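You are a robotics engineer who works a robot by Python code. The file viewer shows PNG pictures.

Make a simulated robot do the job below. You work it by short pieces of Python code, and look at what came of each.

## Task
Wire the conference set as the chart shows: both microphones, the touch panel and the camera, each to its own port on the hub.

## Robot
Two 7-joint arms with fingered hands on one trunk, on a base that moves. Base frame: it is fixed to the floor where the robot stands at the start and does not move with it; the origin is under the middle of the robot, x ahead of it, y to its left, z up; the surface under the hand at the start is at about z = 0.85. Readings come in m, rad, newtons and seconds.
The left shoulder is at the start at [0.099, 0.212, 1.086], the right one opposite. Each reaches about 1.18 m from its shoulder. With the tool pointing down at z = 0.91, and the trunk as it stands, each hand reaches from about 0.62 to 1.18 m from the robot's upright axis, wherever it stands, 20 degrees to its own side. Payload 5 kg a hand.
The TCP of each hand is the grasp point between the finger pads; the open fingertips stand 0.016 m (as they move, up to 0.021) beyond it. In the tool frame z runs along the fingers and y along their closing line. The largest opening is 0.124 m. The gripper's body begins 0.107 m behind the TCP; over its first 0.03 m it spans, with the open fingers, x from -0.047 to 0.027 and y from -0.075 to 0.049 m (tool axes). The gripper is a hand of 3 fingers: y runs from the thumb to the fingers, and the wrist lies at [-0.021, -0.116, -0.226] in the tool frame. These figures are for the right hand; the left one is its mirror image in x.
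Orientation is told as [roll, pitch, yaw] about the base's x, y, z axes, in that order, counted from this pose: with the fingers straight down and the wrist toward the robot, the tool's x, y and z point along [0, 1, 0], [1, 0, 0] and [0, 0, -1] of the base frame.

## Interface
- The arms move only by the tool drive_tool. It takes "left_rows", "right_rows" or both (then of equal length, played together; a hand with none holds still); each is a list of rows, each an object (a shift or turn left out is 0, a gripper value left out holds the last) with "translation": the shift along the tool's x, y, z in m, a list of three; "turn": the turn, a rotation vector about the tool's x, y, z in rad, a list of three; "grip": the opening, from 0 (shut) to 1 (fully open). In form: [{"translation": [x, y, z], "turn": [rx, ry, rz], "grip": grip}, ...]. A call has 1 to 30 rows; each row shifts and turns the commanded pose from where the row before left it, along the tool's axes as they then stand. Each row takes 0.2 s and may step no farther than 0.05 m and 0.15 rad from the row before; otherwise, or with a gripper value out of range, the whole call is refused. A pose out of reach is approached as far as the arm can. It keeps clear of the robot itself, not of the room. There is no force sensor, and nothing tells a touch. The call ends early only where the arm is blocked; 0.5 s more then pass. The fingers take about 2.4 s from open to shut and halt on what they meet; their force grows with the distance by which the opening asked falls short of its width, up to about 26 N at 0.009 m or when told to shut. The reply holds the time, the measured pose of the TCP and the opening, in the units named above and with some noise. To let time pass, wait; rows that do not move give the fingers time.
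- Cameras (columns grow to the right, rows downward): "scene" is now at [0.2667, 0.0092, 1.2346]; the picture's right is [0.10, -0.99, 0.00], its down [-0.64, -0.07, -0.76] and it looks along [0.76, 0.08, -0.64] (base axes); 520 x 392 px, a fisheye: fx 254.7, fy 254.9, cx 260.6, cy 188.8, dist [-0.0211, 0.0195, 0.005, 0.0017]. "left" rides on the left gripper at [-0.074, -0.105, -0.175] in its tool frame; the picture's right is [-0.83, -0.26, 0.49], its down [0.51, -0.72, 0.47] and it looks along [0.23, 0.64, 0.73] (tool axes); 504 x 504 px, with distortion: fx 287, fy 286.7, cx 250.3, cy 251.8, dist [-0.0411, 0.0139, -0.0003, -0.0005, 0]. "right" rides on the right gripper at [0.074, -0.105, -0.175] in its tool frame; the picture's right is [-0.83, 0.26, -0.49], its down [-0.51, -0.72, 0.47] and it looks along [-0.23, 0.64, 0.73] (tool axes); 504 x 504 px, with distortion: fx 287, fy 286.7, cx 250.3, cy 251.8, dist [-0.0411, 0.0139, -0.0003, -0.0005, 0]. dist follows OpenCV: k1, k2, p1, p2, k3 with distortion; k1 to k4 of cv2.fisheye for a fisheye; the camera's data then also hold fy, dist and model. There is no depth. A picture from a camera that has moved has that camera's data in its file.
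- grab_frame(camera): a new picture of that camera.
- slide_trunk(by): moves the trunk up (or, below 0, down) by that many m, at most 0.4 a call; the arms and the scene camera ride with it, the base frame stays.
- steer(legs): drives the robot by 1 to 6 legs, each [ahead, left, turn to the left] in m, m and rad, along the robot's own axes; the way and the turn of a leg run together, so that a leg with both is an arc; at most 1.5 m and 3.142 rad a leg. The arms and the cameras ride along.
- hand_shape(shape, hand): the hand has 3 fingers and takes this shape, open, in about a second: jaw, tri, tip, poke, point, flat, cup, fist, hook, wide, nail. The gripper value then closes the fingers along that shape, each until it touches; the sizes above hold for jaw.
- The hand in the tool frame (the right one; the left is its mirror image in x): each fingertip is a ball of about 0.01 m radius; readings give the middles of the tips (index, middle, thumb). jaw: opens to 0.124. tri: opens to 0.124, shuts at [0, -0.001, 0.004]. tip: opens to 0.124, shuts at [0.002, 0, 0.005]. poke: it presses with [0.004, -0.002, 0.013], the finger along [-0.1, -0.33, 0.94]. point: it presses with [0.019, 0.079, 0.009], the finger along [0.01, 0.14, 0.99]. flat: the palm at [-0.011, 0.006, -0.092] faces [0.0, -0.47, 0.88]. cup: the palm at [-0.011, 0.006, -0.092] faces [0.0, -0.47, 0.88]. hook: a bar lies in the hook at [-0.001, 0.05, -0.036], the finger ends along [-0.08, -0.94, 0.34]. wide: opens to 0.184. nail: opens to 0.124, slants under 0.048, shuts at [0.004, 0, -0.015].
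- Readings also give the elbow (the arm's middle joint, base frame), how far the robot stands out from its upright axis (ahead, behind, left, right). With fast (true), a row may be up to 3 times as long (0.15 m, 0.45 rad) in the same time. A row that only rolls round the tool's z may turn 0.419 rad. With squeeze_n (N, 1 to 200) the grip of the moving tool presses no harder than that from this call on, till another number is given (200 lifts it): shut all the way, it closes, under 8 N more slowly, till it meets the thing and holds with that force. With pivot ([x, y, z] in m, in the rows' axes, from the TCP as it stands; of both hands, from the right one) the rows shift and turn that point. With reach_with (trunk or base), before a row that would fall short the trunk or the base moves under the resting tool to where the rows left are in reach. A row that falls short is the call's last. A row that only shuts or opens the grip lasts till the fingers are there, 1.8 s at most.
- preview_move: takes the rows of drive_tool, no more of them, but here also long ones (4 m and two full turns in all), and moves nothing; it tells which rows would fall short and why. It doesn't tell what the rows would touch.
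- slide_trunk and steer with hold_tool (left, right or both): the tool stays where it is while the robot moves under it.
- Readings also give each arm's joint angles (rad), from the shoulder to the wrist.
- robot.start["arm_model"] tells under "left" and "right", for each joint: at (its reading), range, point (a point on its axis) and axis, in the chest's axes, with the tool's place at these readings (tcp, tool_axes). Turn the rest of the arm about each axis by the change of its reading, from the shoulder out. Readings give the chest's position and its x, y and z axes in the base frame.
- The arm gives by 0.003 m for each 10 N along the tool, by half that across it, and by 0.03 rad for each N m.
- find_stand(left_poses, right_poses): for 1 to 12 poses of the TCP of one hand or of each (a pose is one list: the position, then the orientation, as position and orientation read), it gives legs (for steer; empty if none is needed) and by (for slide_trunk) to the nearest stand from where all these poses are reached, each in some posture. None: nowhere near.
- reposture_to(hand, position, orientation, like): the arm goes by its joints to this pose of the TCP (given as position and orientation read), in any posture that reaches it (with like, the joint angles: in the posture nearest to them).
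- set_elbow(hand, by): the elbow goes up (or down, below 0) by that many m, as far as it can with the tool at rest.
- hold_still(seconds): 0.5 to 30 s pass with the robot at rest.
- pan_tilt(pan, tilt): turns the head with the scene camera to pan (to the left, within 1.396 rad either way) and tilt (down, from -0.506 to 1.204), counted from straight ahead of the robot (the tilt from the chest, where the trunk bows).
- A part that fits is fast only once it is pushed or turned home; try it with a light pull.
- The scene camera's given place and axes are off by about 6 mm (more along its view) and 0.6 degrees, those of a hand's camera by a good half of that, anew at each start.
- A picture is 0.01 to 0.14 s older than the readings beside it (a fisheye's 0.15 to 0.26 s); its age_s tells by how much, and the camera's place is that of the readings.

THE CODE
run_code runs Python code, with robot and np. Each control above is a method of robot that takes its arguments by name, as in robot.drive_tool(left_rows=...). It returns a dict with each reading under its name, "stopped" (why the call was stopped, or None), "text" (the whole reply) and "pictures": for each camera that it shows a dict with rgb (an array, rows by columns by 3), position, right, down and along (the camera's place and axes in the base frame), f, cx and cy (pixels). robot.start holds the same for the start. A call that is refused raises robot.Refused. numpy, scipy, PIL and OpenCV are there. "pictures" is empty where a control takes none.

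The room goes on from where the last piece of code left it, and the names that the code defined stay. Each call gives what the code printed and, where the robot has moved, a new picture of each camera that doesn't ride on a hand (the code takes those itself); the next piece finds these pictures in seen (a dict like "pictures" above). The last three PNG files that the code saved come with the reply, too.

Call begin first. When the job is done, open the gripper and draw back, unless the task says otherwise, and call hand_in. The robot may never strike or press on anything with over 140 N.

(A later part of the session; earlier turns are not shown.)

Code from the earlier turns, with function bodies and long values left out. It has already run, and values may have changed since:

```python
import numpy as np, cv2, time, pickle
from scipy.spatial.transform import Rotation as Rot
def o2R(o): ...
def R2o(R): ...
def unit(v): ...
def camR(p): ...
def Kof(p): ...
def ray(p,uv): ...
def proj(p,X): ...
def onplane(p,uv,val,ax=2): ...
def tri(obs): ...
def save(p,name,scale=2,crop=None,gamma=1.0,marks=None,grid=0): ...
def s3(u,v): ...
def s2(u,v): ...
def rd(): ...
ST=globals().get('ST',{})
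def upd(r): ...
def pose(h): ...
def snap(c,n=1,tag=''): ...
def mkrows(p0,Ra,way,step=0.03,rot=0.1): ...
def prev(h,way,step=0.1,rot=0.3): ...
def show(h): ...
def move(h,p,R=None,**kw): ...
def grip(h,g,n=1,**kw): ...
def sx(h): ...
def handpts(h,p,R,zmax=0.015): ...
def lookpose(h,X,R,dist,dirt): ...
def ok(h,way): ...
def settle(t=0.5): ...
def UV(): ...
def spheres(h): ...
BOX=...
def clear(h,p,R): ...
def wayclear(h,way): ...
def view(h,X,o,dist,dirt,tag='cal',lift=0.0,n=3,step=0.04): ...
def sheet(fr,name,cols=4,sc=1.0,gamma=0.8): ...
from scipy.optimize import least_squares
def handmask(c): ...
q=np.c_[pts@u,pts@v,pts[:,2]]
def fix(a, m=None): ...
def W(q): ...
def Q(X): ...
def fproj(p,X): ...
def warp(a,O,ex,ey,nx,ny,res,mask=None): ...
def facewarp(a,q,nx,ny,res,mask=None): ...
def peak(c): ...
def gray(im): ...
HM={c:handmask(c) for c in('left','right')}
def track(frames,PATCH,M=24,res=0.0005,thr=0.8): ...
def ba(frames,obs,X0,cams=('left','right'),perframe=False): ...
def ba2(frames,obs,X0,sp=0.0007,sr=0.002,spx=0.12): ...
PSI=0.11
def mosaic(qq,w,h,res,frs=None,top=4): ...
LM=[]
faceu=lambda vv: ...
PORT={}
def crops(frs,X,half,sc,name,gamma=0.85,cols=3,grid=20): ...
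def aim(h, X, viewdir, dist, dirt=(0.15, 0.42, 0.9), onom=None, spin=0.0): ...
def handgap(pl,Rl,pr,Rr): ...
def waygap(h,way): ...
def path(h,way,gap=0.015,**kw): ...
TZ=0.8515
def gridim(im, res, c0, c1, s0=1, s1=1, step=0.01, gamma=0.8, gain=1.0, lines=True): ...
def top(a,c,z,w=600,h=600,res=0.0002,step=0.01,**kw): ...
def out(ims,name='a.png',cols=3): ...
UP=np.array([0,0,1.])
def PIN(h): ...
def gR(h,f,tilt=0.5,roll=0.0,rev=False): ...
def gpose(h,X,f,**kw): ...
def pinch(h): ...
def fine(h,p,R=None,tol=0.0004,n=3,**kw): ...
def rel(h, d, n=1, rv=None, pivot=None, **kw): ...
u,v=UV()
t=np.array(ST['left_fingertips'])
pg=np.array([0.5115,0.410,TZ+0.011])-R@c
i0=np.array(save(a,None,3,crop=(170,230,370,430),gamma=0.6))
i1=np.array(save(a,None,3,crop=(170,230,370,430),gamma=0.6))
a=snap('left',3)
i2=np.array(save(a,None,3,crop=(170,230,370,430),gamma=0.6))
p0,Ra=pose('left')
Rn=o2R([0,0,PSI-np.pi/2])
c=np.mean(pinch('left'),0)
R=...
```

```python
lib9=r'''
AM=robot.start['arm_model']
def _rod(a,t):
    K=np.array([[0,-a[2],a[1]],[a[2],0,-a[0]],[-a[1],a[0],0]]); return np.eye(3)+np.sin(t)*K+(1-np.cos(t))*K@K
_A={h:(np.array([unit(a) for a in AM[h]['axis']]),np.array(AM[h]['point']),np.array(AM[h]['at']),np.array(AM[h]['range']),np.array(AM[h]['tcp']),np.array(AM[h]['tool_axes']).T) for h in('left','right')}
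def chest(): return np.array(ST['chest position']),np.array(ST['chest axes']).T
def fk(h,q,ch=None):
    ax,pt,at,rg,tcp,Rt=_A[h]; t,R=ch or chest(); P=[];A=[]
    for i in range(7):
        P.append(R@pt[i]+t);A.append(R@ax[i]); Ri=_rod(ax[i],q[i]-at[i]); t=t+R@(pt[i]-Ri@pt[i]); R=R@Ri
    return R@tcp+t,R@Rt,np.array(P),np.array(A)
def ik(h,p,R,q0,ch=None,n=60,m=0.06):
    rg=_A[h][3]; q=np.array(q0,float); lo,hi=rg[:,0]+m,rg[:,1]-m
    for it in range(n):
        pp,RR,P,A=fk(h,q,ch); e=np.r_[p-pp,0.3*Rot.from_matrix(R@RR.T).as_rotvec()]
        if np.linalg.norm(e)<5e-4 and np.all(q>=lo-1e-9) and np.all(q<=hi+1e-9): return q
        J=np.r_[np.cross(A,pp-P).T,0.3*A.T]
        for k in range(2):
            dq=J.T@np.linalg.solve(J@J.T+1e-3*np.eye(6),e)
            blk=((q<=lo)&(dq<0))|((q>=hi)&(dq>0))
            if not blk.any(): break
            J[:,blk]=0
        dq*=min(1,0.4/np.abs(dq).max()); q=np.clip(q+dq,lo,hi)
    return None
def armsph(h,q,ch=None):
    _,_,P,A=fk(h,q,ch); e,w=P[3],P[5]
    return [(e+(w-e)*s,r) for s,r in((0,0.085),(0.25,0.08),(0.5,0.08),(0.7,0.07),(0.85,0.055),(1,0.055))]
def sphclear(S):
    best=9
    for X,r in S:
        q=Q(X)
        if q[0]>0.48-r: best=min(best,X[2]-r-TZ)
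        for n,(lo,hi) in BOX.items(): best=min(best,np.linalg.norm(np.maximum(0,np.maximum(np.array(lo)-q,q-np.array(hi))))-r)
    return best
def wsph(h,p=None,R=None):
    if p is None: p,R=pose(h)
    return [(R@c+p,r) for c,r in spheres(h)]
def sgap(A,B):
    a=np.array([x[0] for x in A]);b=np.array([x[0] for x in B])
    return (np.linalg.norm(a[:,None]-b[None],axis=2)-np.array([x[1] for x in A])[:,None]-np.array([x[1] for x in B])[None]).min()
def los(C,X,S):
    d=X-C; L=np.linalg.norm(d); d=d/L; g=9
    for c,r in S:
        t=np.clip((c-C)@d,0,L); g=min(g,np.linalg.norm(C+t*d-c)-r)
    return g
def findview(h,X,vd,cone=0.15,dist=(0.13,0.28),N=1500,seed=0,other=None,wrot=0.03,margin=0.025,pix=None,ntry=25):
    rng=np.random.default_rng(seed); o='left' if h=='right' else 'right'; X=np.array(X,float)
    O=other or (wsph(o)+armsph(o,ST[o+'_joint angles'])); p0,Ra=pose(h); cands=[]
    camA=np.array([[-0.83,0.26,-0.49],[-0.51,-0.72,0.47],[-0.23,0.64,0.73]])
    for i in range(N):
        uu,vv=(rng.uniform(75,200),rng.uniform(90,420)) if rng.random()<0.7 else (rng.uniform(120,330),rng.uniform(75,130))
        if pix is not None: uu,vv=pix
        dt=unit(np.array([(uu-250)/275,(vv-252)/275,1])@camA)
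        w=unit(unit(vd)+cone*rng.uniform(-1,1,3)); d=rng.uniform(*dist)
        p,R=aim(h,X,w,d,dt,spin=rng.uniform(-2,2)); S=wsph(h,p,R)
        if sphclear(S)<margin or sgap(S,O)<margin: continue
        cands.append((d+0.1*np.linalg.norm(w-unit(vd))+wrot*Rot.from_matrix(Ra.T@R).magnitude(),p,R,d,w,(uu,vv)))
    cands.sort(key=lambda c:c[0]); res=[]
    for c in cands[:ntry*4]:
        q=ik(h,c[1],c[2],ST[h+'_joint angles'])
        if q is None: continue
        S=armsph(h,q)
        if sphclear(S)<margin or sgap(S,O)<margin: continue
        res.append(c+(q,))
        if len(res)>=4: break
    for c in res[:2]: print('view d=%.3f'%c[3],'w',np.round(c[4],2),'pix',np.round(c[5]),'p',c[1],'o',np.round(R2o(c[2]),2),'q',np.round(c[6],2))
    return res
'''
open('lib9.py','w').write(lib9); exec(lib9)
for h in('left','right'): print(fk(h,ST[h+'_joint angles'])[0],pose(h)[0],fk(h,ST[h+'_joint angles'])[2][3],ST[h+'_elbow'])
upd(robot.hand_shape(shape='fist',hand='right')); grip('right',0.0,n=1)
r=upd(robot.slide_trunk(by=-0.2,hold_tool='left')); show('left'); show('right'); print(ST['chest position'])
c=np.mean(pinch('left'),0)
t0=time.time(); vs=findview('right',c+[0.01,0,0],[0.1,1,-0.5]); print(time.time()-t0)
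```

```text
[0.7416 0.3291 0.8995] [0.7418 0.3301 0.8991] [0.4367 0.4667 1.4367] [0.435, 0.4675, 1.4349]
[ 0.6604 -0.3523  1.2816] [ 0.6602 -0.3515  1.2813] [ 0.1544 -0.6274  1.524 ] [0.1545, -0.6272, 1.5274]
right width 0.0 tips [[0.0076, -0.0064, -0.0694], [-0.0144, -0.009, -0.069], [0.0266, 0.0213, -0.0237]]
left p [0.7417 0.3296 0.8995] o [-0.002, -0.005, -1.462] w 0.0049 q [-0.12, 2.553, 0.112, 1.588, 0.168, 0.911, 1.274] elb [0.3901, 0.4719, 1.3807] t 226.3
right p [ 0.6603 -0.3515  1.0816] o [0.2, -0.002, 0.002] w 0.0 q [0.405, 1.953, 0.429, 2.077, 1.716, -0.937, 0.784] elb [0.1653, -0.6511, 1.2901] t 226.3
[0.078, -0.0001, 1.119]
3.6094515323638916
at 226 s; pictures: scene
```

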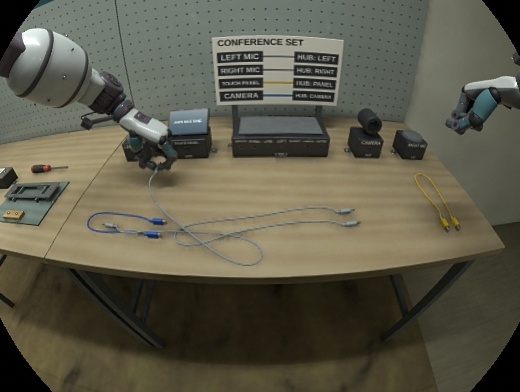

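```python
lib9=lib9.replace("""        q=ik(h,c[1],c[2],ST[h+'_joint angles'])
        if q is None: continue
        S=armsph(h,q)
        if sphclear(S)<margin or sgap(S,O)<margin: continue""","""        q=ik(h,c[1],c[2],ST[h+'_joint angles'])
        if q is None: nf[0]+=1; continue
        S=armsph(h,q)
        if sphclear(S)<margin: nf[1]+=1; continue
        if sgap(S,O)<margin: nf[2]+=1; continue""").replace("res=[]\n","res=[]; nf=[0,0,0]\n").replace("    for c in res[:2]: print","    print('cands',len(cands),'fails',nf)\n    for c in res[:2]: print")
open('lib9.py','w').write(lib9); exec(lib9)
vs=findview('right',c+[0.01,0,0],[0.1,1,-0.5],dist=(0.18,0.35),cone=0.3)
vs2=findview('right',c+[0.01,0,0],[0.6,0.7,-0.5],dist=(0.18,0.35),cone=0.3)
```

```text
cands 184 fails [100, 0, 0]
cands 341 fails [100, 0, 0]
at 226 s; pictures: none, as the robot has not moved
```

```python
q0=ST['right_joint angles']
for y in(-0.2,-0.1,0,0.1,0.15,0.2,0.25):
    print(y,[None if (q:=ik('right',np.array([0.78,y,0.92]),o2R(o),q0,n=100)) is None else np.round(q,1).tolist() for o in([0.7,-0.2,0.4],[0.7,-0.2,0.9])])
print(robot.find_stand(right_poses=[[0.8,0.24,0.89,0.65,-0.2,0.33]],left_poses=[list(pose('left')[0])+ST['left_orientation']])['text'])
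print(ST['stands out'])
```

```text
-0.2 [[-0.8, 2.0, 1.2, 1.7, 2.5, -0.5, -0.2], [-0.8, 2.2, 1.2, 1.4, 2.8, -1.0, -0.7]]
-0.1 [[-0.8, 2.2, 1.2, 1.8, 2.2, -0.4, 0.1], [-0.8, 2.3, 1.3, 1.5, 2.8, -0.9, -0.6]]
0 [[-0.7, 2.3, 1.1, 1.8, 1.9, -0.2, 0.6], [-0.9, 2.4, 1.4, 1.5, 2.6, -0.8, -0.5]]
0.1 [[-0.8, 2.5, 1.2, 1.8, 1.3, -0.2, 1.2], None]
0.15 [None, None]
0.2 [None, None]
0.25 [None, None]
legs: []
by: 0.0
[0.814, 0.294, 0.576, 0.744]
at 226 s; pictures: scene
```

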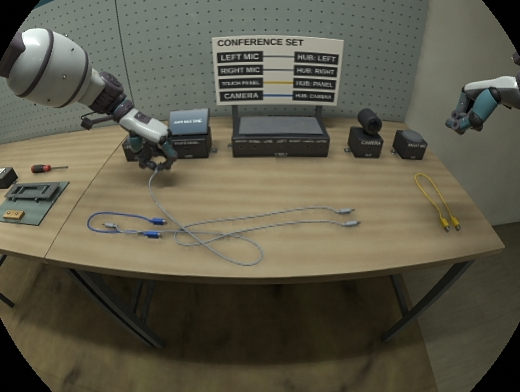

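```python
upd(robot.pan_tilt(pan=1.1,tilt=1.0)); settle(); a=snap('scene'); i0=a['rgb']
upd(robot.pan_tilt(pan=-1.1,tilt=1.0)); settle(); a=snap('scene'); i1=a['rgb']
upd(robot.pan_tilt(pan=0.0,tilt=0.7)); save(np.hstack([i0,i1]),'a.png',1.6,gamma=0.7)
```

```text
at 233 s; pictures: scene, a.png
```

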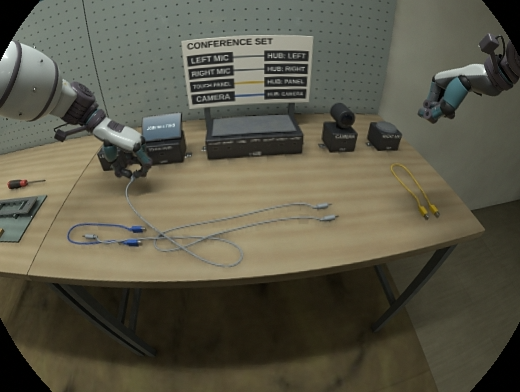

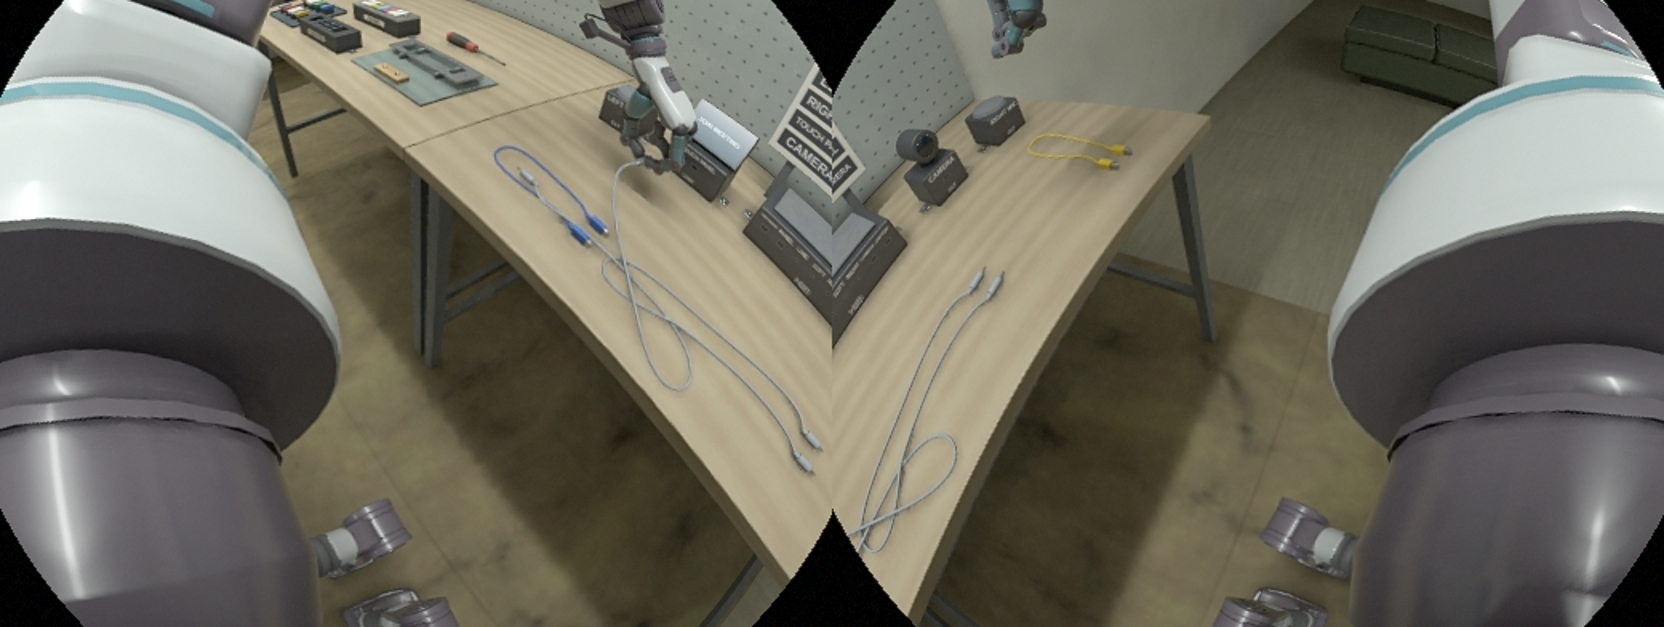

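```python
upd(robot.set_elbow(hand='left',by=-0.15)); show('left')
p0,Ra=pose('left'); move('left',p0+W([0,0.10,0.01]),step=0.015)
def base_to(uu,vv,hold=None,head=None):
    x,y,th=ST['robot x, y, heading']; T=W([uu,vv,0])[:2]-[x,y]; head=PSI if head is None else head; dth=head-th
    c,s=np.cos(th+dth/2),np.sin(th+dth/2)
    kw={'hold_tool':hold} if hold else {}
    r=upd(robot.steer(legs=[[float(c*T[0]+s*T[1]),float(-s*T[0]+c*T[1]),float(dth)]],**kw)); x,y,th=ST['robot x, y, heading']; print('base',Q([x,y,0]),th); return r
base_to(0.0,0.29,'left'); show('left'); show('right')
```

```text
left p [0.7409 0.3289 0.9001] o [0.0, -0.006, -1.462] w 0.0047 q [-0.396, 2.147, 0.81, 1.59, -0.623, 1.028, 1.855] elb [0.3484, 0.5988, 1.2328] t 235.2
left at [0.7305 0.4279 0.9087] err mm [ 0.6 -0.4 -1.4] rot [-0.001  0.005  0.004] w 0.0047 clear 0.053 ('table', 0)
base [0.     0.2898 0.    ] 0.116
left p [0.7291 0.4293 0.909 ] o [-0.005, -0.011, -1.461] w 0.0047 q [-0.51, 2.557, 0.941, 1.569, -0.553, 0.833, 2.03] elb [0.3915, 0.7897, 1.2695] t 243.4
right p [0.6642 0.0117 1.0825] o [0.199, -0.002, 0.117] w 0.0 q [0.403, 1.953, 0.428, 2.077, 1.714, -0.935, 0.784] elb [0.2107, -0.3421, 1.2877] t 243.4
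at 243 s; pictures: scene
```

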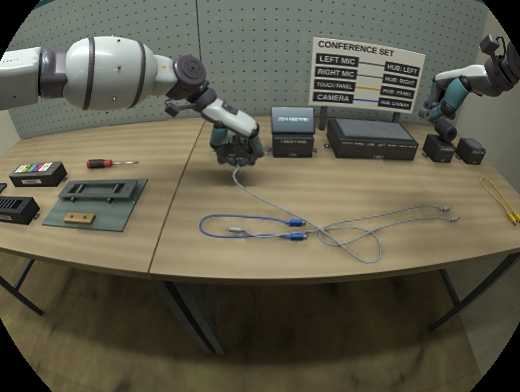

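```python
lib10=r'''
def localize(a,M=20,thr=0.8,sp=0.001,sr=0.003,verbose=True,it=2,G=None):
    # refine the camera pose of a picture by the landmarks
    u,v=UV(); b0=fix(a) if G is None else G; b=b0; res=0.0005; n=0
    for k in range(it):
        X=[];UVs=[];nm=[]
        for name,qq,T in LM:
            Xw=W(qq); d=Xw-b['position']
            if unit(d)@b['along']<0.5 or unit(d)@u<0.3 or np.linalg.norm(d)>0.75: continue
            h,w=T.shape; im,m=facewarp(b,qq,w+2*M,h+2*M,res,HM[a['cam']])
            if m[M-2:-M+2,M-2:-M+2].min()==0: continue
            mx,dx,dy=peak(cv2.matchTemplate(gray(im),T,cv2.TM_CCOEFF_NORMED))
            if mx>thr: X.append(Xw);UVs.append(fproj(b,Xw-v*dx*res-UP*dy*res));nm.append(name)
        n=len(X)
        if n==0: break
        X=np.array(X);UVs=np.array(UVs)
        f=lambda x: np.r_[(fproj(fix(b0,x),X)-UVs).ravel()/0.15,x/np.array([sp]*3+[sr]*3)]
        r=least_squares(f,np.zeros(6),loss='soft_l1',f_scale=2,x_scale=0.001); b=fix(b0,r.x); M=min(M,12)
    b=dict(b); b['nlm']=n
    if verbose:
        if n: print('loc',a['id'],n,[x for x in nm if x!='c'],'res %.2f'%(np.median(np.abs(r.fun[:2*n]))*0.15),'shift(uvz)',np.round(Q(b['position']-b0['position'])*1e3,1),'rot',np.round(Q(camR(b0)@r.x[3:])*1e3,1))
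        else: print('loc',a['id'],'no landmarks')
    return b
def goview(h,c,via=None,**kw):
    way=(via or [])+[(c[1],c[2])]; path(h,way,step=0.03,rot=0.12,margin=0.015,quiet=True,**kw); settle(0.6)
'''
open('lib10.py','w').write(lib10); exec(lib10)
c=np.mean(pinch('left'),0); print(Q(c))
vs=findview('right',c+[0.01,0,0],W([0.15,1,-0.4]),dist=(0.14,0.28),cone=0.2)
```

```text
[0.7675 0.3485 0.9242]
cands 10 fails [1, 0, 0]
view d=0.267 w [ 0.08  0.91 -0.4 ] pix [ 96. 401.] p [0.813  0.3794 1.0279] o [ 0.35 -1.05  1.14] q [-0.71  2.44  1.01  1.5   0.9   0.79  1.01]
view d=0.272 w [ 0.2   0.88 -0.44] pix [ 80. 339.] p [0.8285 0.3338 0.9735] o [ 0.56 -0.73  0.61] q [-0.53  2.4   0.78  1.71  1.45  0.44  0.75]
at 243 s; pictures: none, as the robot has not moved
```

```python
cv=vs[1]; goview('right',cv,via=[(cv[1]+W([-0.05,-0.1,0.06]),cv[2])]); show('right')
a=snap('right',4); b=localize(a); save(a,'b.png',2,gamma=0.7)
def side(a,c,f=None,w=600,h=400,res=0.00015,step=0.005,**kw):
    # vertical plane through c along u; columns grow toward -u when seen from the right
    u,v=UV(); q=Q(c); s=1 if (a['position']-c)@v<0 else -1
    im=warp(a,c,u*s,-UP,w,h,res); return gridim(im,res,q[0],q[2],s,-1,step,**kw)
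def topq(a,c,w=600,h=400,res=0.00015,step=0.005,**kw):
    u,v=UV(); q=Q(c); im=warp(a,c,u,-v,w,h,res); return gridim(im,res,q[0],q[1],1,-1,step,**kw)
o=fix(snap('left',4))
out([side(b,c,gamma=0.6),topq(o,c-[0,0,0.005],gamma=0.6)])
```

```text
right p [0.828  0.3338 0.9735] o [0.559, -0.735, 0.607] w 0.0 q [-1.157, 2.239, 1.677, 1.716, 2.525, -0.143, -0.684] elb [0.445, -0.2276, 1.0468] t 248.0
loc 52 3 ['lmic_t', 'b0.20', 'b0.38'] res 0.02 shift(uvz) [ 0.6  1.  -0.4] rot [ 0.2  0.  -0.3]
at 248 s; pictures: scene, b.png, a.png
```

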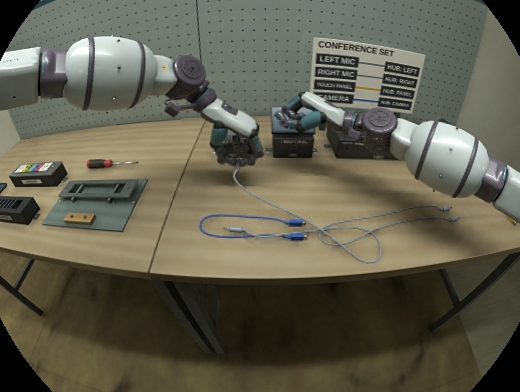

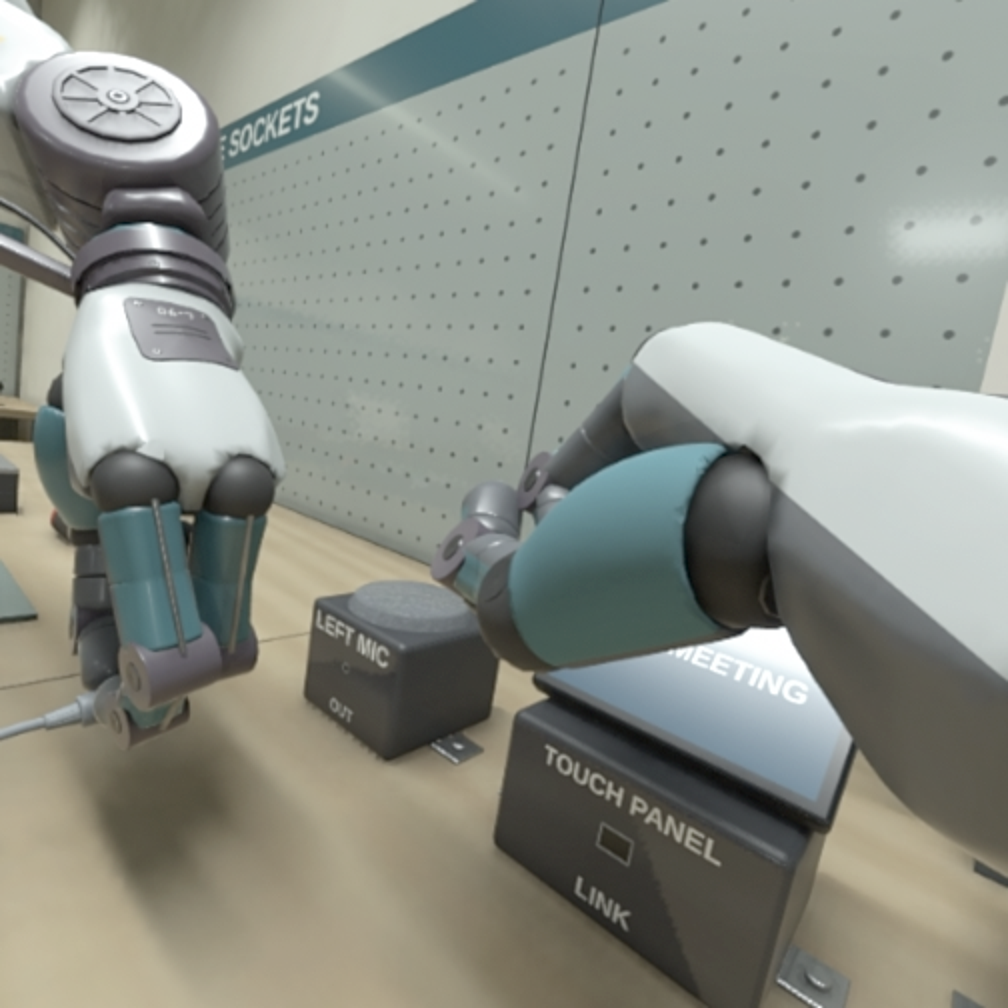

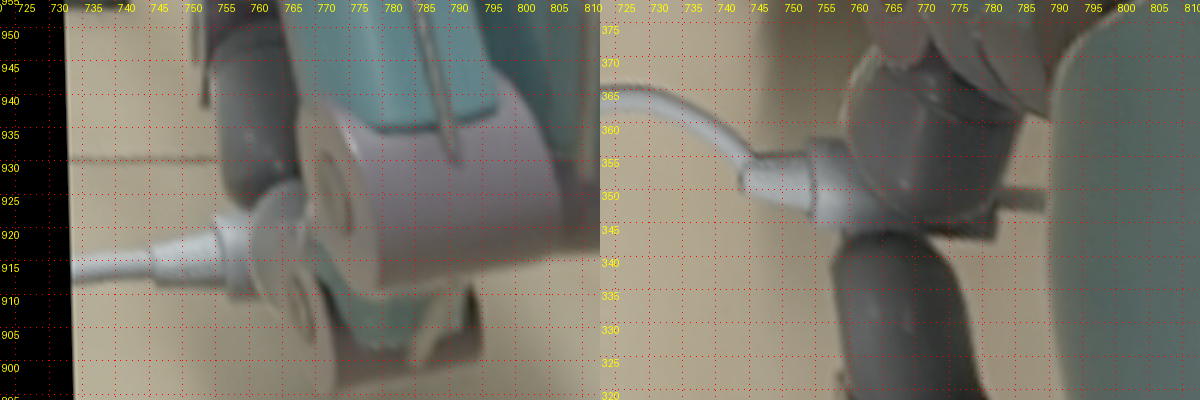

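```python
p,R=pose('right'); move('right',p+W([-0.05,-0.08,0.03]))
p0,Ra=pose('left')
for dy,dv in((-1.0,0.08),(-0.8,0.08),(-0.6,0.05)):
    R=Rot.from_rotvec([0,0,dy]).as_matrix()@Ra; R=R@Rot.from_rotvec([0,0,0]).as_matrix()
    pt=W([0.72,0.35+dv,0.97]); r=prev('left',[(pt,R)]); print(dy,r['text'][:160])
print(Q(pose('right')[0]),Q(fix(snap('right'))['position']))
```

```text
right at [0.7892 0.2495 1.0024] err mm [ 2.1  0.7 -1.1] rot [ 0.003 -0.002  0.002] w 0.0 clear 0.028 ('panel', 3)
-1.0 every row is in reach
left fingertips at the last pose, as now bent (base frame): [[0.657, 0.504, 0.984], [0.681, 0.498, 1.039], [0.679, 0.518, 0.987]]
-0.8 every row is in reach
left fingertips at the last pose, as now bent (base frame): [[0.658, 0.502, 0.984], [0.682, 0.501, 1.039], [0.676, 0.519, 0.987]]
-0.6 every row is in reach
left fingertips at the last pose, as now bent (base frame): [[0.662, 0.47, 0.984], [0.686, 0.474, 1.039], [0.677, 0.491, 0.987]]
[0.8118 0.1614 1.0024] [0.6492 0.0383 1.0683]
at 249 s; pictures: scene
```

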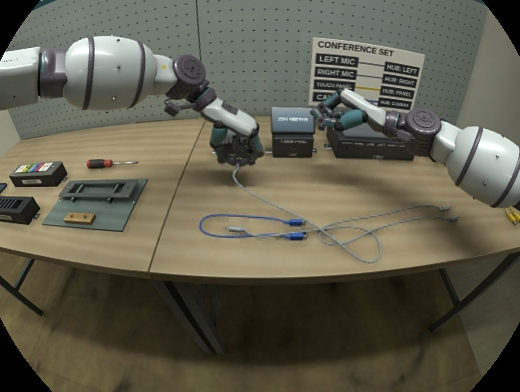

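```python
Rl=o2R([0,0,0.0]); move('left',W([0.68,0.40,0.99]),Rl,step=0.015,rot=0.08); settle(); show('left')
c=np.mean(pinch('left'),0)
vs=findview('right',c,Rl[:,0]+[0,0,0.0],dist=(0.14,0.24),cone=0.12)
goview('right',vs[0]); a=fix(snap('right',4)); save(a,'b.png',2,gamma=0.7)
def toolview(a,h,plane,c=(0,0,-0.015),w=600,h_=500,res=0.00015,step=0.005,pR=None,**kw):
    p,R=pR or pose(h); c=np.array(c,float); i,j=plane
    n=3-i-j; X=p+R@c; s=1 if np.cross(R[:,i],R[:,j])@(X-a['position'])>0 else -1
    im=warp(a,X,R[:,i]*s,R[:,j],w,h_,res); return gridim(im,res,c[i],c[j],s,1,step,**kw)
out([toolview(a,'left',(1,2),c=(-0.015,0,-0.015),gamma=0.6,w=800)]); print(ST['left_fingertips'])
```

```text
Traceback (most recent call last):
  File "code42", line 2, in <module>
    Rl=o2R([0,0,0.0]); move('left',W([0.68,0.40,0.99]),Rl,step=0.015,rot=0.08); settle(); show('left')
                       ~~~~^^^^^^^^^^^^^^^^^^^^^^^^^^^^^^^^^^^^^^^^^^^^^^^^^^^
Exception: left hand would fall short: row 3, 4, 5 (row 3: joint 2, 7 at its end (1 is at the shoulder); short by 0.017 m and 0.192 rad; another posture of the arm reaches the last pose; with reach_with the robot looks for a place from which the rows are in reach)
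left fingertips at the last pose, as now bent (base frame): [[0.644, 0.466, 1.004], [0.63, 0.485, 1.059], [0.619, 0.469, 1.007]]
at 249 s; pictures: scene
```

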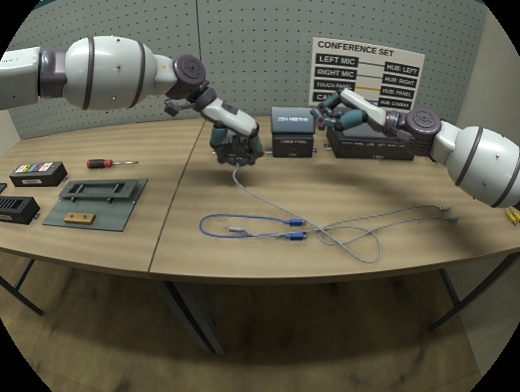

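```python
def toolview(a,h,plane,c=(0,0,-0.015),w=600,h_=500,res=0.00015,step=0.005,pR=None,**kw):
    p,R=pR or pose(h); c=np.array(c,float); i,j=plane
    n=3-i-j; X=p+R@c; s=1 if np.cross(R[:,i],R[:,j])@(X-a['position'])>0 else -1
    im=warp(a,X,R[:,i]*s,R[:,j],w,h_,res); return gridim(im,res,c[i],c[j],s,1,step,**kw)
p0,Ra=pose('left'); Rl=Rot.from_rotvec([0,0,-1.15]).as_matrix()@Ra
move('left',W([0.72,0.45,1.0]),Rl,step=0.015,rot=0.08); settle(); show('left')
c=np.mean(pinch('left'),0)
vs=findview('right',c,-Rl[:,0],dist=(0.14,0.3),cone=0.25)
```

```text
left at [0.6668 0.5273 1.0001] err mm [0.6 1.  0.1] rot [-0.004 -0.001 -0.001] w 0.0036 clear 0.065 ('table', 0)
left p [0.6669 0.5272 0.9997] o [-0.005, -0.013, -2.611] w 0.0036 q [-0.557, 2.552, 1.164, 1.389, -0.616, 1.752, 1.157] elb [0.398, 0.789, 1.2551] t 253.5
cands 76 fails [56, 0, 0]
view d=0.205 w [-0.43  0.89 -0.16] pix [112. 211.] p [0.5736 0.456  0.991 ] o [2.45 1.13 1.67] q [-1.05  2.48  1.5   1.69  2.8  -1.07  1.3 ]
view d=0.245 w [-0.46  0.88 -0.05] pix [124. 340.] p [0.6171 0.4496 0.9766] o [-2.31  1.28  2.84] q [-0.85  2.44  1.3   1.73  2.8  -0.97  1.85]
at 253 s; pictures: scene
```

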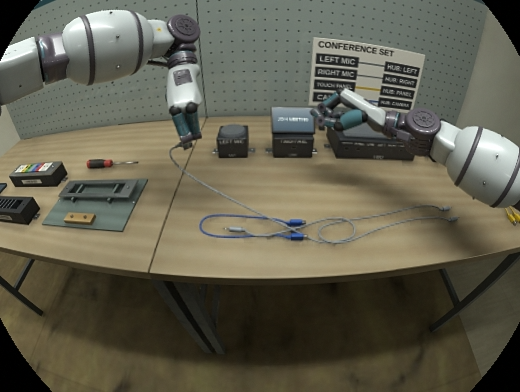

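```python
p,R=pose('right'); a=fix(snap('right')); print(fproj(a,c),np.linalg.norm(a['position']-c))
best=None
for dv in(0.16,0.12,0.08):
  for du in(0.04,0.0):
    Rn=Rot.from_rotvec([0,0,0.45]).as_matrix()@R; pt=p+W([du-0.03,dv+0.04,0.03]); way=[(pt,Rn)]
    cm=min(wayclear('right',way),key=lambda c:c[0]); g=waygap('right',way); r='every row' in prev('right',way)['text']
    print(dv,du,cm,g,r)
    if best is None and r and cm[0]>0.02 and g>0.03: best=way
path('right',best); settle(); show('right')
a=fix(snap('right',4)); save(a,'b.png',2,gamma=0.7); print(np.linalg.norm(a['position']-c),pose('left')[1].T@unit(c-a['position']))
out([toolview(a,'left',(1,2),c=(0.012,0,-0.015),gamma=0.6,w=800)]); print(ST['left_fingertips'])
```

```text
[ 14.2198 224.8818] 0.42701407105722544
0.16 0.04 (np.float64(0.060257722673876676), 'panel', 3) 0.0565005926204 True
0.16 0.0 (np.float64(0.06091002409811834), 'panel', 3) 0.0492288643646273 True
0.12 0.04 (np.float64(0.06050505172535006), 'panel', 3) 0.08935629780007348 True
0.12 0.0 (np.float64(0.06130797728878086), 'panel', 3) 0.08370005419457299 True
0.08 0.04 (np.float64(0.06090789933974569), 'panel', 3) 0.1249719435442538 True
0.08 0.0 (np.float64(0.061951967122157836), 'panel', 3) 0.12040544431301138 True
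right at [0.7747 0.4486 1.0331] err mm [-3.  -0.9  0.5] rot [-0.     0.004 -0.   ] w 0.0 clear 0.060 ('panel', 3)
right p [0.7747 0.4482 1.0332] o [0.566, -0.735, 1.057] w 0.0 q [-1.147, 2.48, 1.815, 1.518, 2.632, -0.597, -0.799] elb [0.5086, -0.1326, 1.0416] t 255.9
0.28871706101633454 [-0.879  -0.3764  0.2926]
[[-0.0058, 0.0103, -0.0138], [0.0136, -0.0031, -0.0691], [-0.004, -0.0144, -0.0162]]
at 256 s; pictures: scene, b.png, a.png
```

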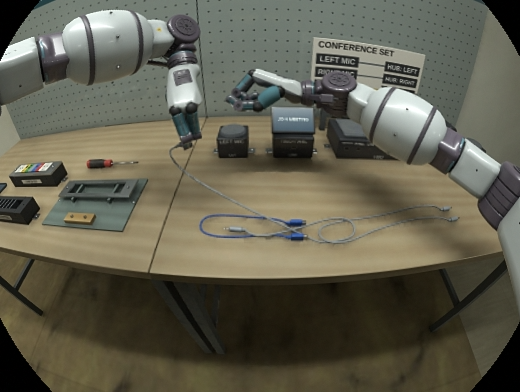

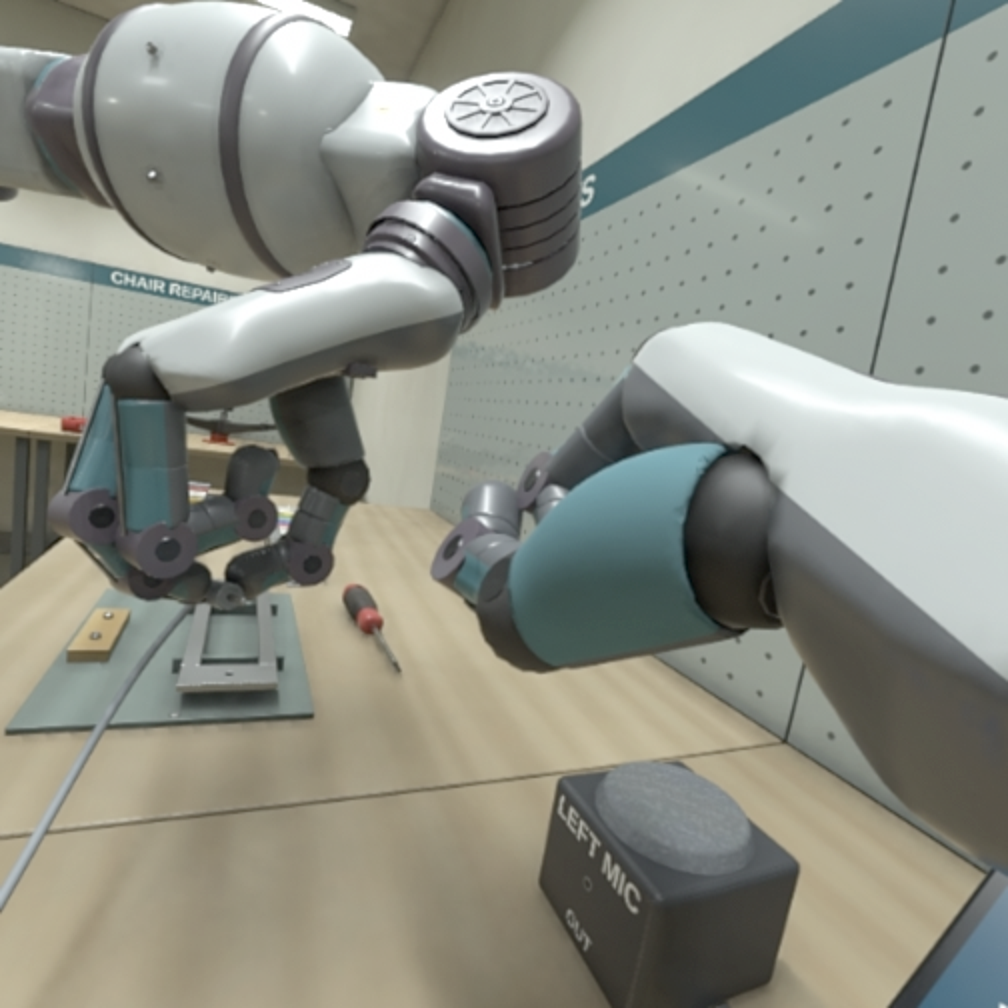

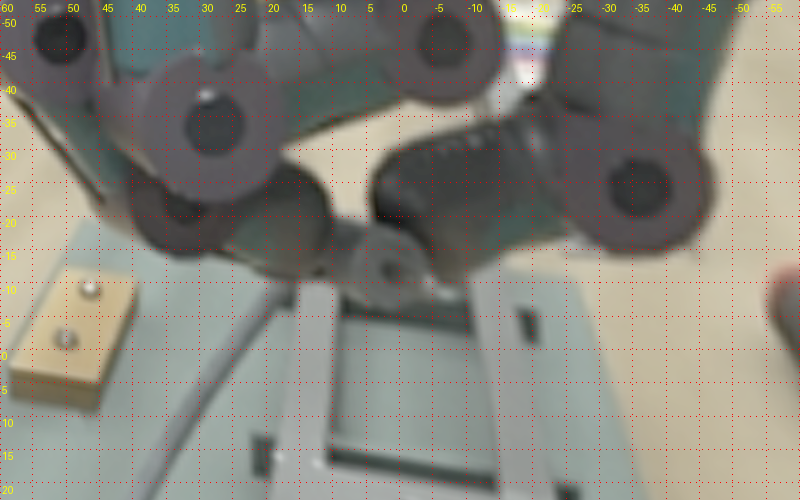

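```python
def nR(h,f,tilt=0.6,roll=0.0,rev=True):
    f=unit(f); up=unit(UP-f*(f@UP)); up=Rot.from_rotvec(f*roll).as_matrix()@up
    z=-np.cos(tilt)*up+np.sin(tilt)*f; x=sx(h)*(np.cos(tilt)*f+np.sin(tilt)*up)*(1 if rev else -1)
    return np.c_[x,np.cross(z,x),z]
def NPIN(h): return np.array([0.004*sx(h),-0.001,-0.0155])
def npose(h,X,f,**kw):
    R=nR(h,f,**kw); return np.array(X,float)-R@NPIN(h),R
def iks(h,p,R,ch=None,n=25,seed=0):
    rng=np.random.default_rng(seed); rg=_A[h][3]; res=[]
    for i in range(n):
        q=ik(h,p,R,rng.uniform(rg[:,0],rg[:,1])*0.8+0.2*rg.mean(1),ch,n=50)
        if q is not None: res.append((np.minimum(q-rg[:,0],rg[:,1]-q).min(),q,sphclear(armsph(h,q,ch))))
    res.sort(key=lambda r:-r[0]); return [r for r in res if r[2]>0.03]
x,y,th=ST['robot x, y, heading']; vb=Q([x,y,0])[1]
for uu in(0.865,0.72):
  for dv in(0.15,0.22,0.3,0.4):
    p,R=npose('left',W([uu,vb+dv,0.895]),u); r=iks('left',p,R)
    print(uu,dv,len(r),[(round(a[0],2),np.round(a[1],1).tolist(),round(fk('left',a[1])[2][3][2],2)) for a in r[:2]])
```

```text
0.865 0.15 3 [(np.float64(0.09), [2.1, 0.5, -1.6, 1.7, 0.8, -1.9, 2.8], np.float64(1.08)), (np.float64(0.06), [2.1, 0.5, -1.5, 1.7, -2.4, 1.9, -0.3], np.float64(1.07))]
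0.865 0.22 7 [(np.float64(0.1), [2.0, 0.7, -1.5, 1.8, 0.6, -1.9, 2.7], np.float64(1.05)), (np.float64(0.08), [-0.9, 2.5, 1.4, 1.8, 0.8, -1.8, 2.8], np.float64(1.11))]
0.865 0.3 5 [(np.float64(0.22), [-0.9, 2.3, 1.4, 1.8, 0.8, -1.7, 2.7], np.float64(1.11)), (np.float64(0.2), [2.3, 0.8, -1.9, 1.8, 0.8, -1.7, 2.8], np.float64(1.15))]
0.865 0.4 7 [(np.float64(0.24), [-0.5, 2.3, 0.8, 1.8, -2.2, 1.4, -0.3], np.float64(1.24)), (np.float64(0.22), [-0.9, 2.2, 1.4, 1.8, 0.7, -1.6, 2.6], np.float64(1.11))]
0.72 0.15 3 [(np.float64(0.11), [2.4, 0.6, -2.0, 2.1, -2.1, 1.9, 0.1], np.float64(1.19)), (np.float64(0.09), [2.4, 0.6, -1.9, 2.1, -2.1, 1.9, 0.1], np.float64(1.18))]
0.72 0.22 4 [(np.float64(0.16), [-0.7, 2.4, 1.1, 2.2, -2.2, 1.8, 0.0], np.float64(1.19)), (np.float64(0.07), [2.3, 0.8, -1.8, 2.2, -2.3, 1.9, -0.1], np.float64(1.14))]
0.72 0.3 8 [(np.float64(0.26), [-0.6, 2.2, 1.0, 2.2, -2.2, 1.7, -0.1], np.float64(1.2)), (np.float64(0.09), [-1.0, 2.2, 1.4, 2.2, 0.8, -1.9, 2.9], np.float64(1.1))]
0.72 0.4 7 [(np.float64(0.35), [-0.5, 2.1, 0.9, 2.2, -2.3, 1.6, -0.2], np.float64(1.19)), (np.float64(0.19), [-1.0, 2.0, 1.4, 2.2, 0.7, -1.8, 2.7], np.float64(1.1))]
at 256 s; pictures: none, as the robot has not moved
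```

```python
path('right',[(W([0.70,0.0,1.08]),o2R([0.4,-0.3,0.4]))]); 
p0,Ra=pose('left'); Rl=o2R([0,0,-2.3])
path('left',[(W([0.72,0.37,0.93]),Rl),(W([0.72,0.36,0.865]),Rl)],step=0.015,rot=0.08); settle(); show('left'); print(pinch('left'))
def lower_to(h,z,step=0.006):
    for i in range(8):
        c=np.mean(pinch(h),0); d=c[2]-z
        if d<0.0005: break
        rel(h,[0,0,-min(d,0.02)],n=max(2,int(np.ceil(min(d,0.02)/step)))); settle()
        c2=np.mean(pinch(h),0)
        if c[2]-c2[2]<0.25*min(d,0.02) and i>0: break
    print('pinch',pinch(h))
lower_to('left',TZ+0.0125)
grip('left',0.2,n=2,squeeze_n=200); settle()
rel('left',[0,0,0.05],n=5); settle()
a=snap('left',3); c=np.mean(pinch('left'),0); out([top(a,c,TZ+0.0057)])
```

```text
right at [0.6965 0.0777 1.0784] err mm [ 0.7  0.9 -1.6] rot [ 0.001 -0.002  0.001] w 0.0 clear 0.070 ('panel', 16)
left at [0.677  0.4355 0.8656] err mm [ 0.9 -1.4  0.6] rot [-0.002 -0.004  0.002] w 0.0041 clear 0.017 ('table', 0)
left p [0.6769 0.4355 0.8654] o [0.004, 0.001, -2.298] w 0.0041 q [-0.869, 2.559, 1.391, 1.475, -0.833, 1.449, 1.527] elb [0.4245, 0.7858, 1.1421] t 262.8
(array([0.6657, 0.4317, 0.8792]), array([0.6856, 0.4482, 0.8809]))
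pinch (array([0.6645, 0.4314, 0.8629]), array([0.6835, 0.4481, 0.8656]))
left width 0.0237 tips [[-0.0053, 0.0219, -0.0135], [0.0134, -0.0043, -0.0573], [-0.0026, -0.0243, -0.0163]]
at 268 s; pictures: scene, a.png
```

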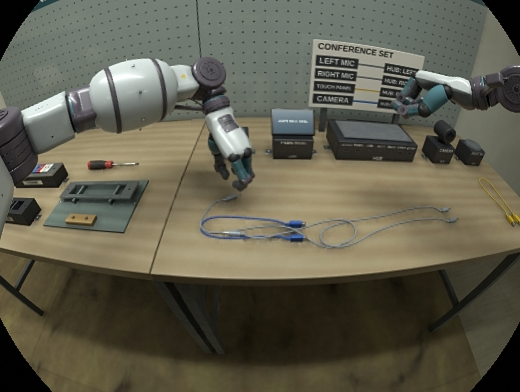

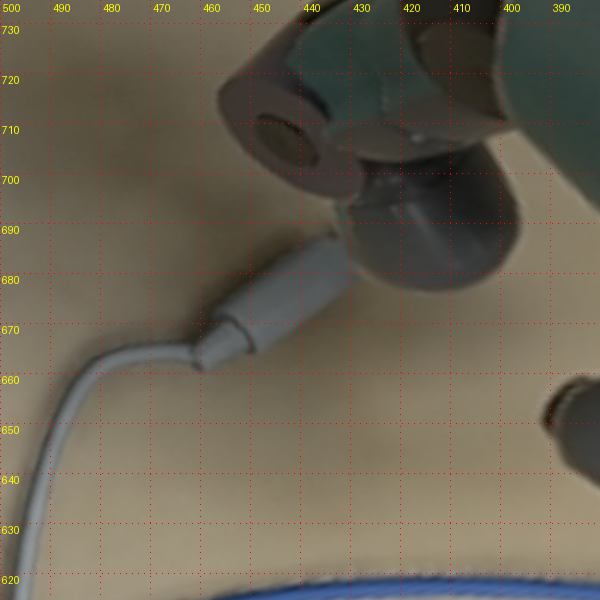

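```python
p0,Ra=pose('left'); move('left',p0+W([-0.02,0.1,0.14]))
p,R=pose('right'); move('right',p+W([-0.05,-0.05,0.0]))
base_to(0.0,0.04); show('left')
f=unit([0.6,-0.8,0]); pg,Rg=npose('left',[0.675,0.443,TZ+0.011],f,tilt=0.55)
r=iks('left',pg,Rg); print([(round(a[0],2),np.round(a[1],1).tolist(),round(fk('left',a[1])[2][3][2],2)) for a in r[:6]])
pi,Ri=npose('left',W(PORT['lmic'])-u*0.03,u,tilt=0.55)
r=iks('left',pi,Ri); print([(round(a[0],2),np.round(a[1],1).tolist(),round(fk('left',a[1])[2][3][2],2)) for a in r[:6]])
```

```text
left at [0.6467 0.5333 1.0411] err mm [ 0.6 -0.6  1.1] rot [-0.003 -0.     0.   ] w 0.024 clear 0.059 ('table', 0)
right at [0.6521 0.0221 1.0793] err mm [-0.3 -0.   0.2] rot [-0.    -0.002 -0.002] w 0.0 clear 0.221 ('panel', 8)
base [0.0025 0.0418 0.    ] 0.112
left p [0.6736 0.2819 1.0404] o [0.0, 0.001, -2.302] w 0.024 q [-0.709, 2.403, 1.518, 1.497, -0.744, 1.717, 1.587] elb [0.3981, 0.5949, 1.2021] t 273.9
[(np.float64(0.35), [-0.2, 1.9, 0.5, 2.2, 0.7, -0.7, 2.1], np.float64(1.21)), (np.float64(0.35), [1.0, 1.1, -0.3, 2.2, 0.8, -1.2, 1.4], np.float64(0.91)), (np.float64(0.35), [-0.3, 1.9, 0.6, 2.2, 0.7, -0.7, 2.1], np.float64(1.19)), (np.float64(0.35), [2.0, 1.4, -1.5, 2.2, 0.8, -0.9, 1.8], np.float64(1.08)), (np.float64(0.35), [1.5, 1.3, -1.0, 2.2, 0.8, -1.0, 1.7], np.float64(1.03)), (np.float64(0.35), [0.9, 1.0, -0.2, 2.2, -2.4, 1.3, -1.8], np.float64(0.85))]
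[(np.float64(0.26), [-0.8, 2.3, 1.3, 1.8, 0.9, -1.6, 2.7], np.float64(1.15)), (np.float64(0.23), [2.4, 0.8, -2.0, 1.8, 0.9, -1.6, 2.8], np.float64(1.17)), (np.float64(0.23), [-0.9, 2.3, 1.4, 1.8, 0.8, -1.7, 2.7], np.float64(1.12)), (np.float64(0.16), [-0.6, 2.4, 0.9, 1.8, -2.1, 1.4, -0.3], np.float64(1.24)), (np.float64(0.13), [-0.5, 2.4, 0.8, 1.8, 1.0, -1.4, 2.9], np.float64(1.25))]
at 274 s; pictures: scene
```

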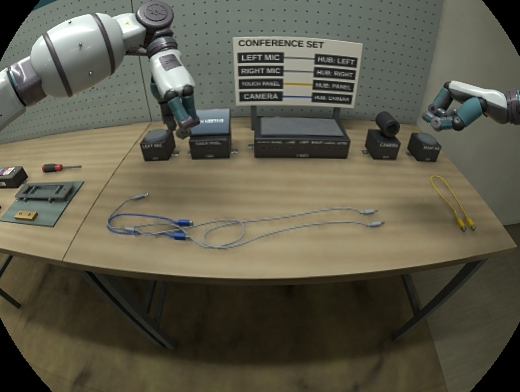

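```python
def repost(h,p,R,like,margin=0.04):
    q1=ik(h,np.array(p),R,like,n=150); q0=np.array(ST[h+'_joint angles']); o='left' if h=='right' else 'right'
    if q1 is None: raise Exception('no ik')
    O=wsph(o)+armsph(o,ST[o+'_joint angles']); cm=9;g=9
    for s in np.linspace(0.1,1,19):
        q=q0+(q1-q0)*s; pp,RR,_,_=fk(h,q); S=wsph(h,pp,RR)+armsph(h,q); cm=min(cm,sphclear(S)); g=min(g,sgap(S,O))
    print('repost clear %.3f gap %.3f'%(cm,g),np.round(q1,2))
    if cm<margin or g<margin: raise Exception('too close')
    r=upd(robot.reposture_to(hand=h,position=[float(x) for x in p],orientation=[float(x) for x in R2o(R)],like=[float(x) for x in q1])); show(h)
move('left',pose('left')[0]+[-0.02,0.1,0.06])
repost('left',pg+[0,0,0.2],Rg,[-0.5,2.0,0.9,2.2,0.7,-0.9,2.0])
path('left',[(pg+[0,0,0.04],Rg)]); settle(); show('left')
a=snap('left',3); out([top(a,[0.675,0.443],TZ+0.0057)]); save(a,'b.png',1.6,gamma=0.7)
```

```text
left at [0.6546 0.3814 1.1   ] err mm [ 1.  -0.5 -0.4] rot [-0.004 -0.002  0.001] w 0.024 clear 0.164 ('panel', 13)
repost clear 0.173 gap 0.414 [-0.15  1.83  0.95  2.15  1.22 -1.01  1.66]
left p [0.6774 0.44   1.0462] o [-0.554, -0.001, 0.643] w 0.024 q [-0.12, 1.838, 0.897, 2.145, 1.22, -0.984, 1.674] elb [0.1357, 0.7244, 1.2122] t 280.3
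left at [0.6782 0.4402 0.8898] err mm [-0.4  0.4  2.6] rot [-0.003 -0.002 -0.004] w 0.024 clear 0.038 ('table', 3)
left p [0.6783 0.4403 0.8896] o [-0.554, 0.002, 0.642] w 0.024 q [-0.337, 1.831, 0.785, 2.178, 0.853, -0.808, 1.904] elb [0.1511, 0.727, 1.1735] t 282.5
at 283 s; pictures: scene, a.png, b.png
```

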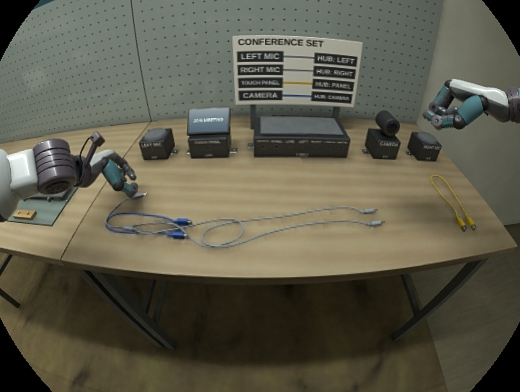

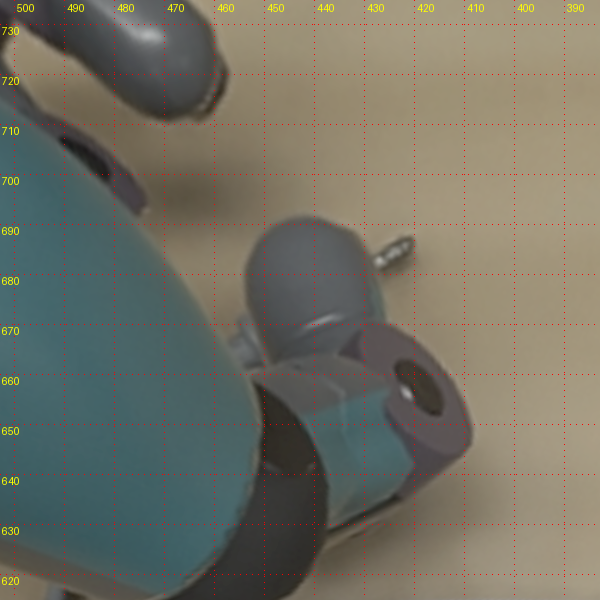

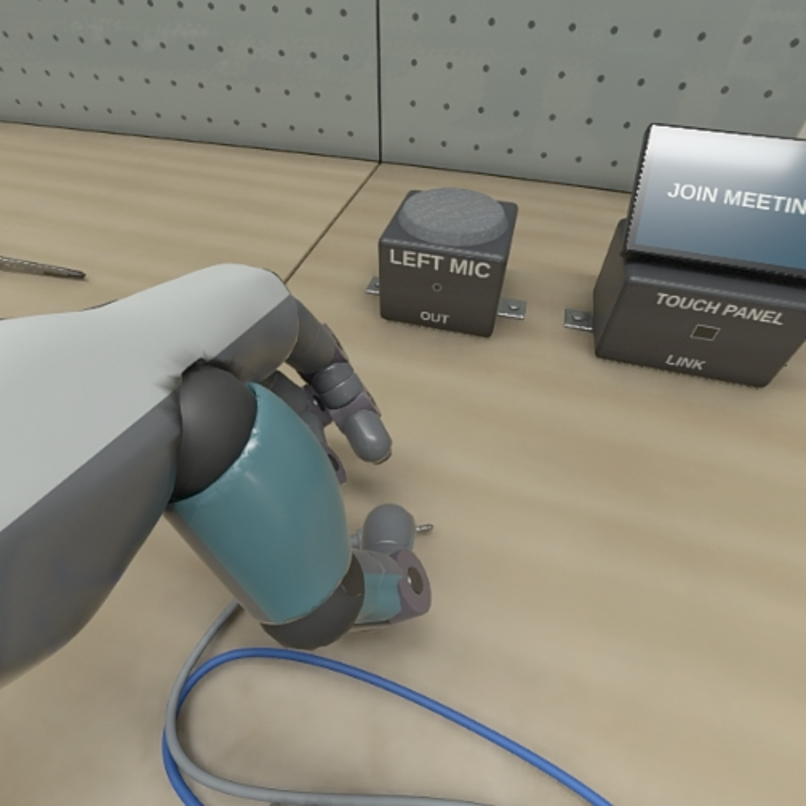

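```python
def own(h,sc=3,crop=None,gamma=0.6,n=3):
    a=snap(h,n); crop=crop or ((170,230,370,430) if h=='left' else (131,230,331,430)); return np.array(save(a,None,sc,crop=crop,gamma=gamma)),a
f=unit([0.5,-0.865,0]); X=np.array([0.6865,0.4205,TZ+0.011])-0.030*f
pg,Rg=npose('left',X,f,tilt=0.5)
fine('left',pg+[0,0,0.012],Rg,n=2)
for dz in(0.007,0.003,0.002,0.001):
    rel('left',[0,0,-dz],n=2); settle(); print(pose('left')[0]-pg,pinch('left'),ST['left_grip_width'])
i0,a=own('left'); out([i0,top(a,X,TZ+0.0057)])
```

```text
left fine err [0.2 1.  1.7] [ 0.006  0.006 -0.004]
[ 0.0011 -0.0003  0.0053] (array([0.6936, 0.4558, 0.8666]), array([0.6526, 0.436 , 0.8675])) 0.024
[0.0011 0.0001 0.0031] (array([0.6936, 0.4562, 0.8644]), array([0.6526, 0.4364, 0.8653])) 0.024
[0.0002 0.0008 0.    ] (array([0.6927, 0.4569, 0.8613]), array([0.6517, 0.4371, 0.8622])) 0.024
[-0.0004  0.0001 -0.0007] (array([0.6921, 0.4562, 0.8606]), array([0.6511, 0.4364, 0.8615])) 0.0241
at 290 s; pictures: scene, a.png
```

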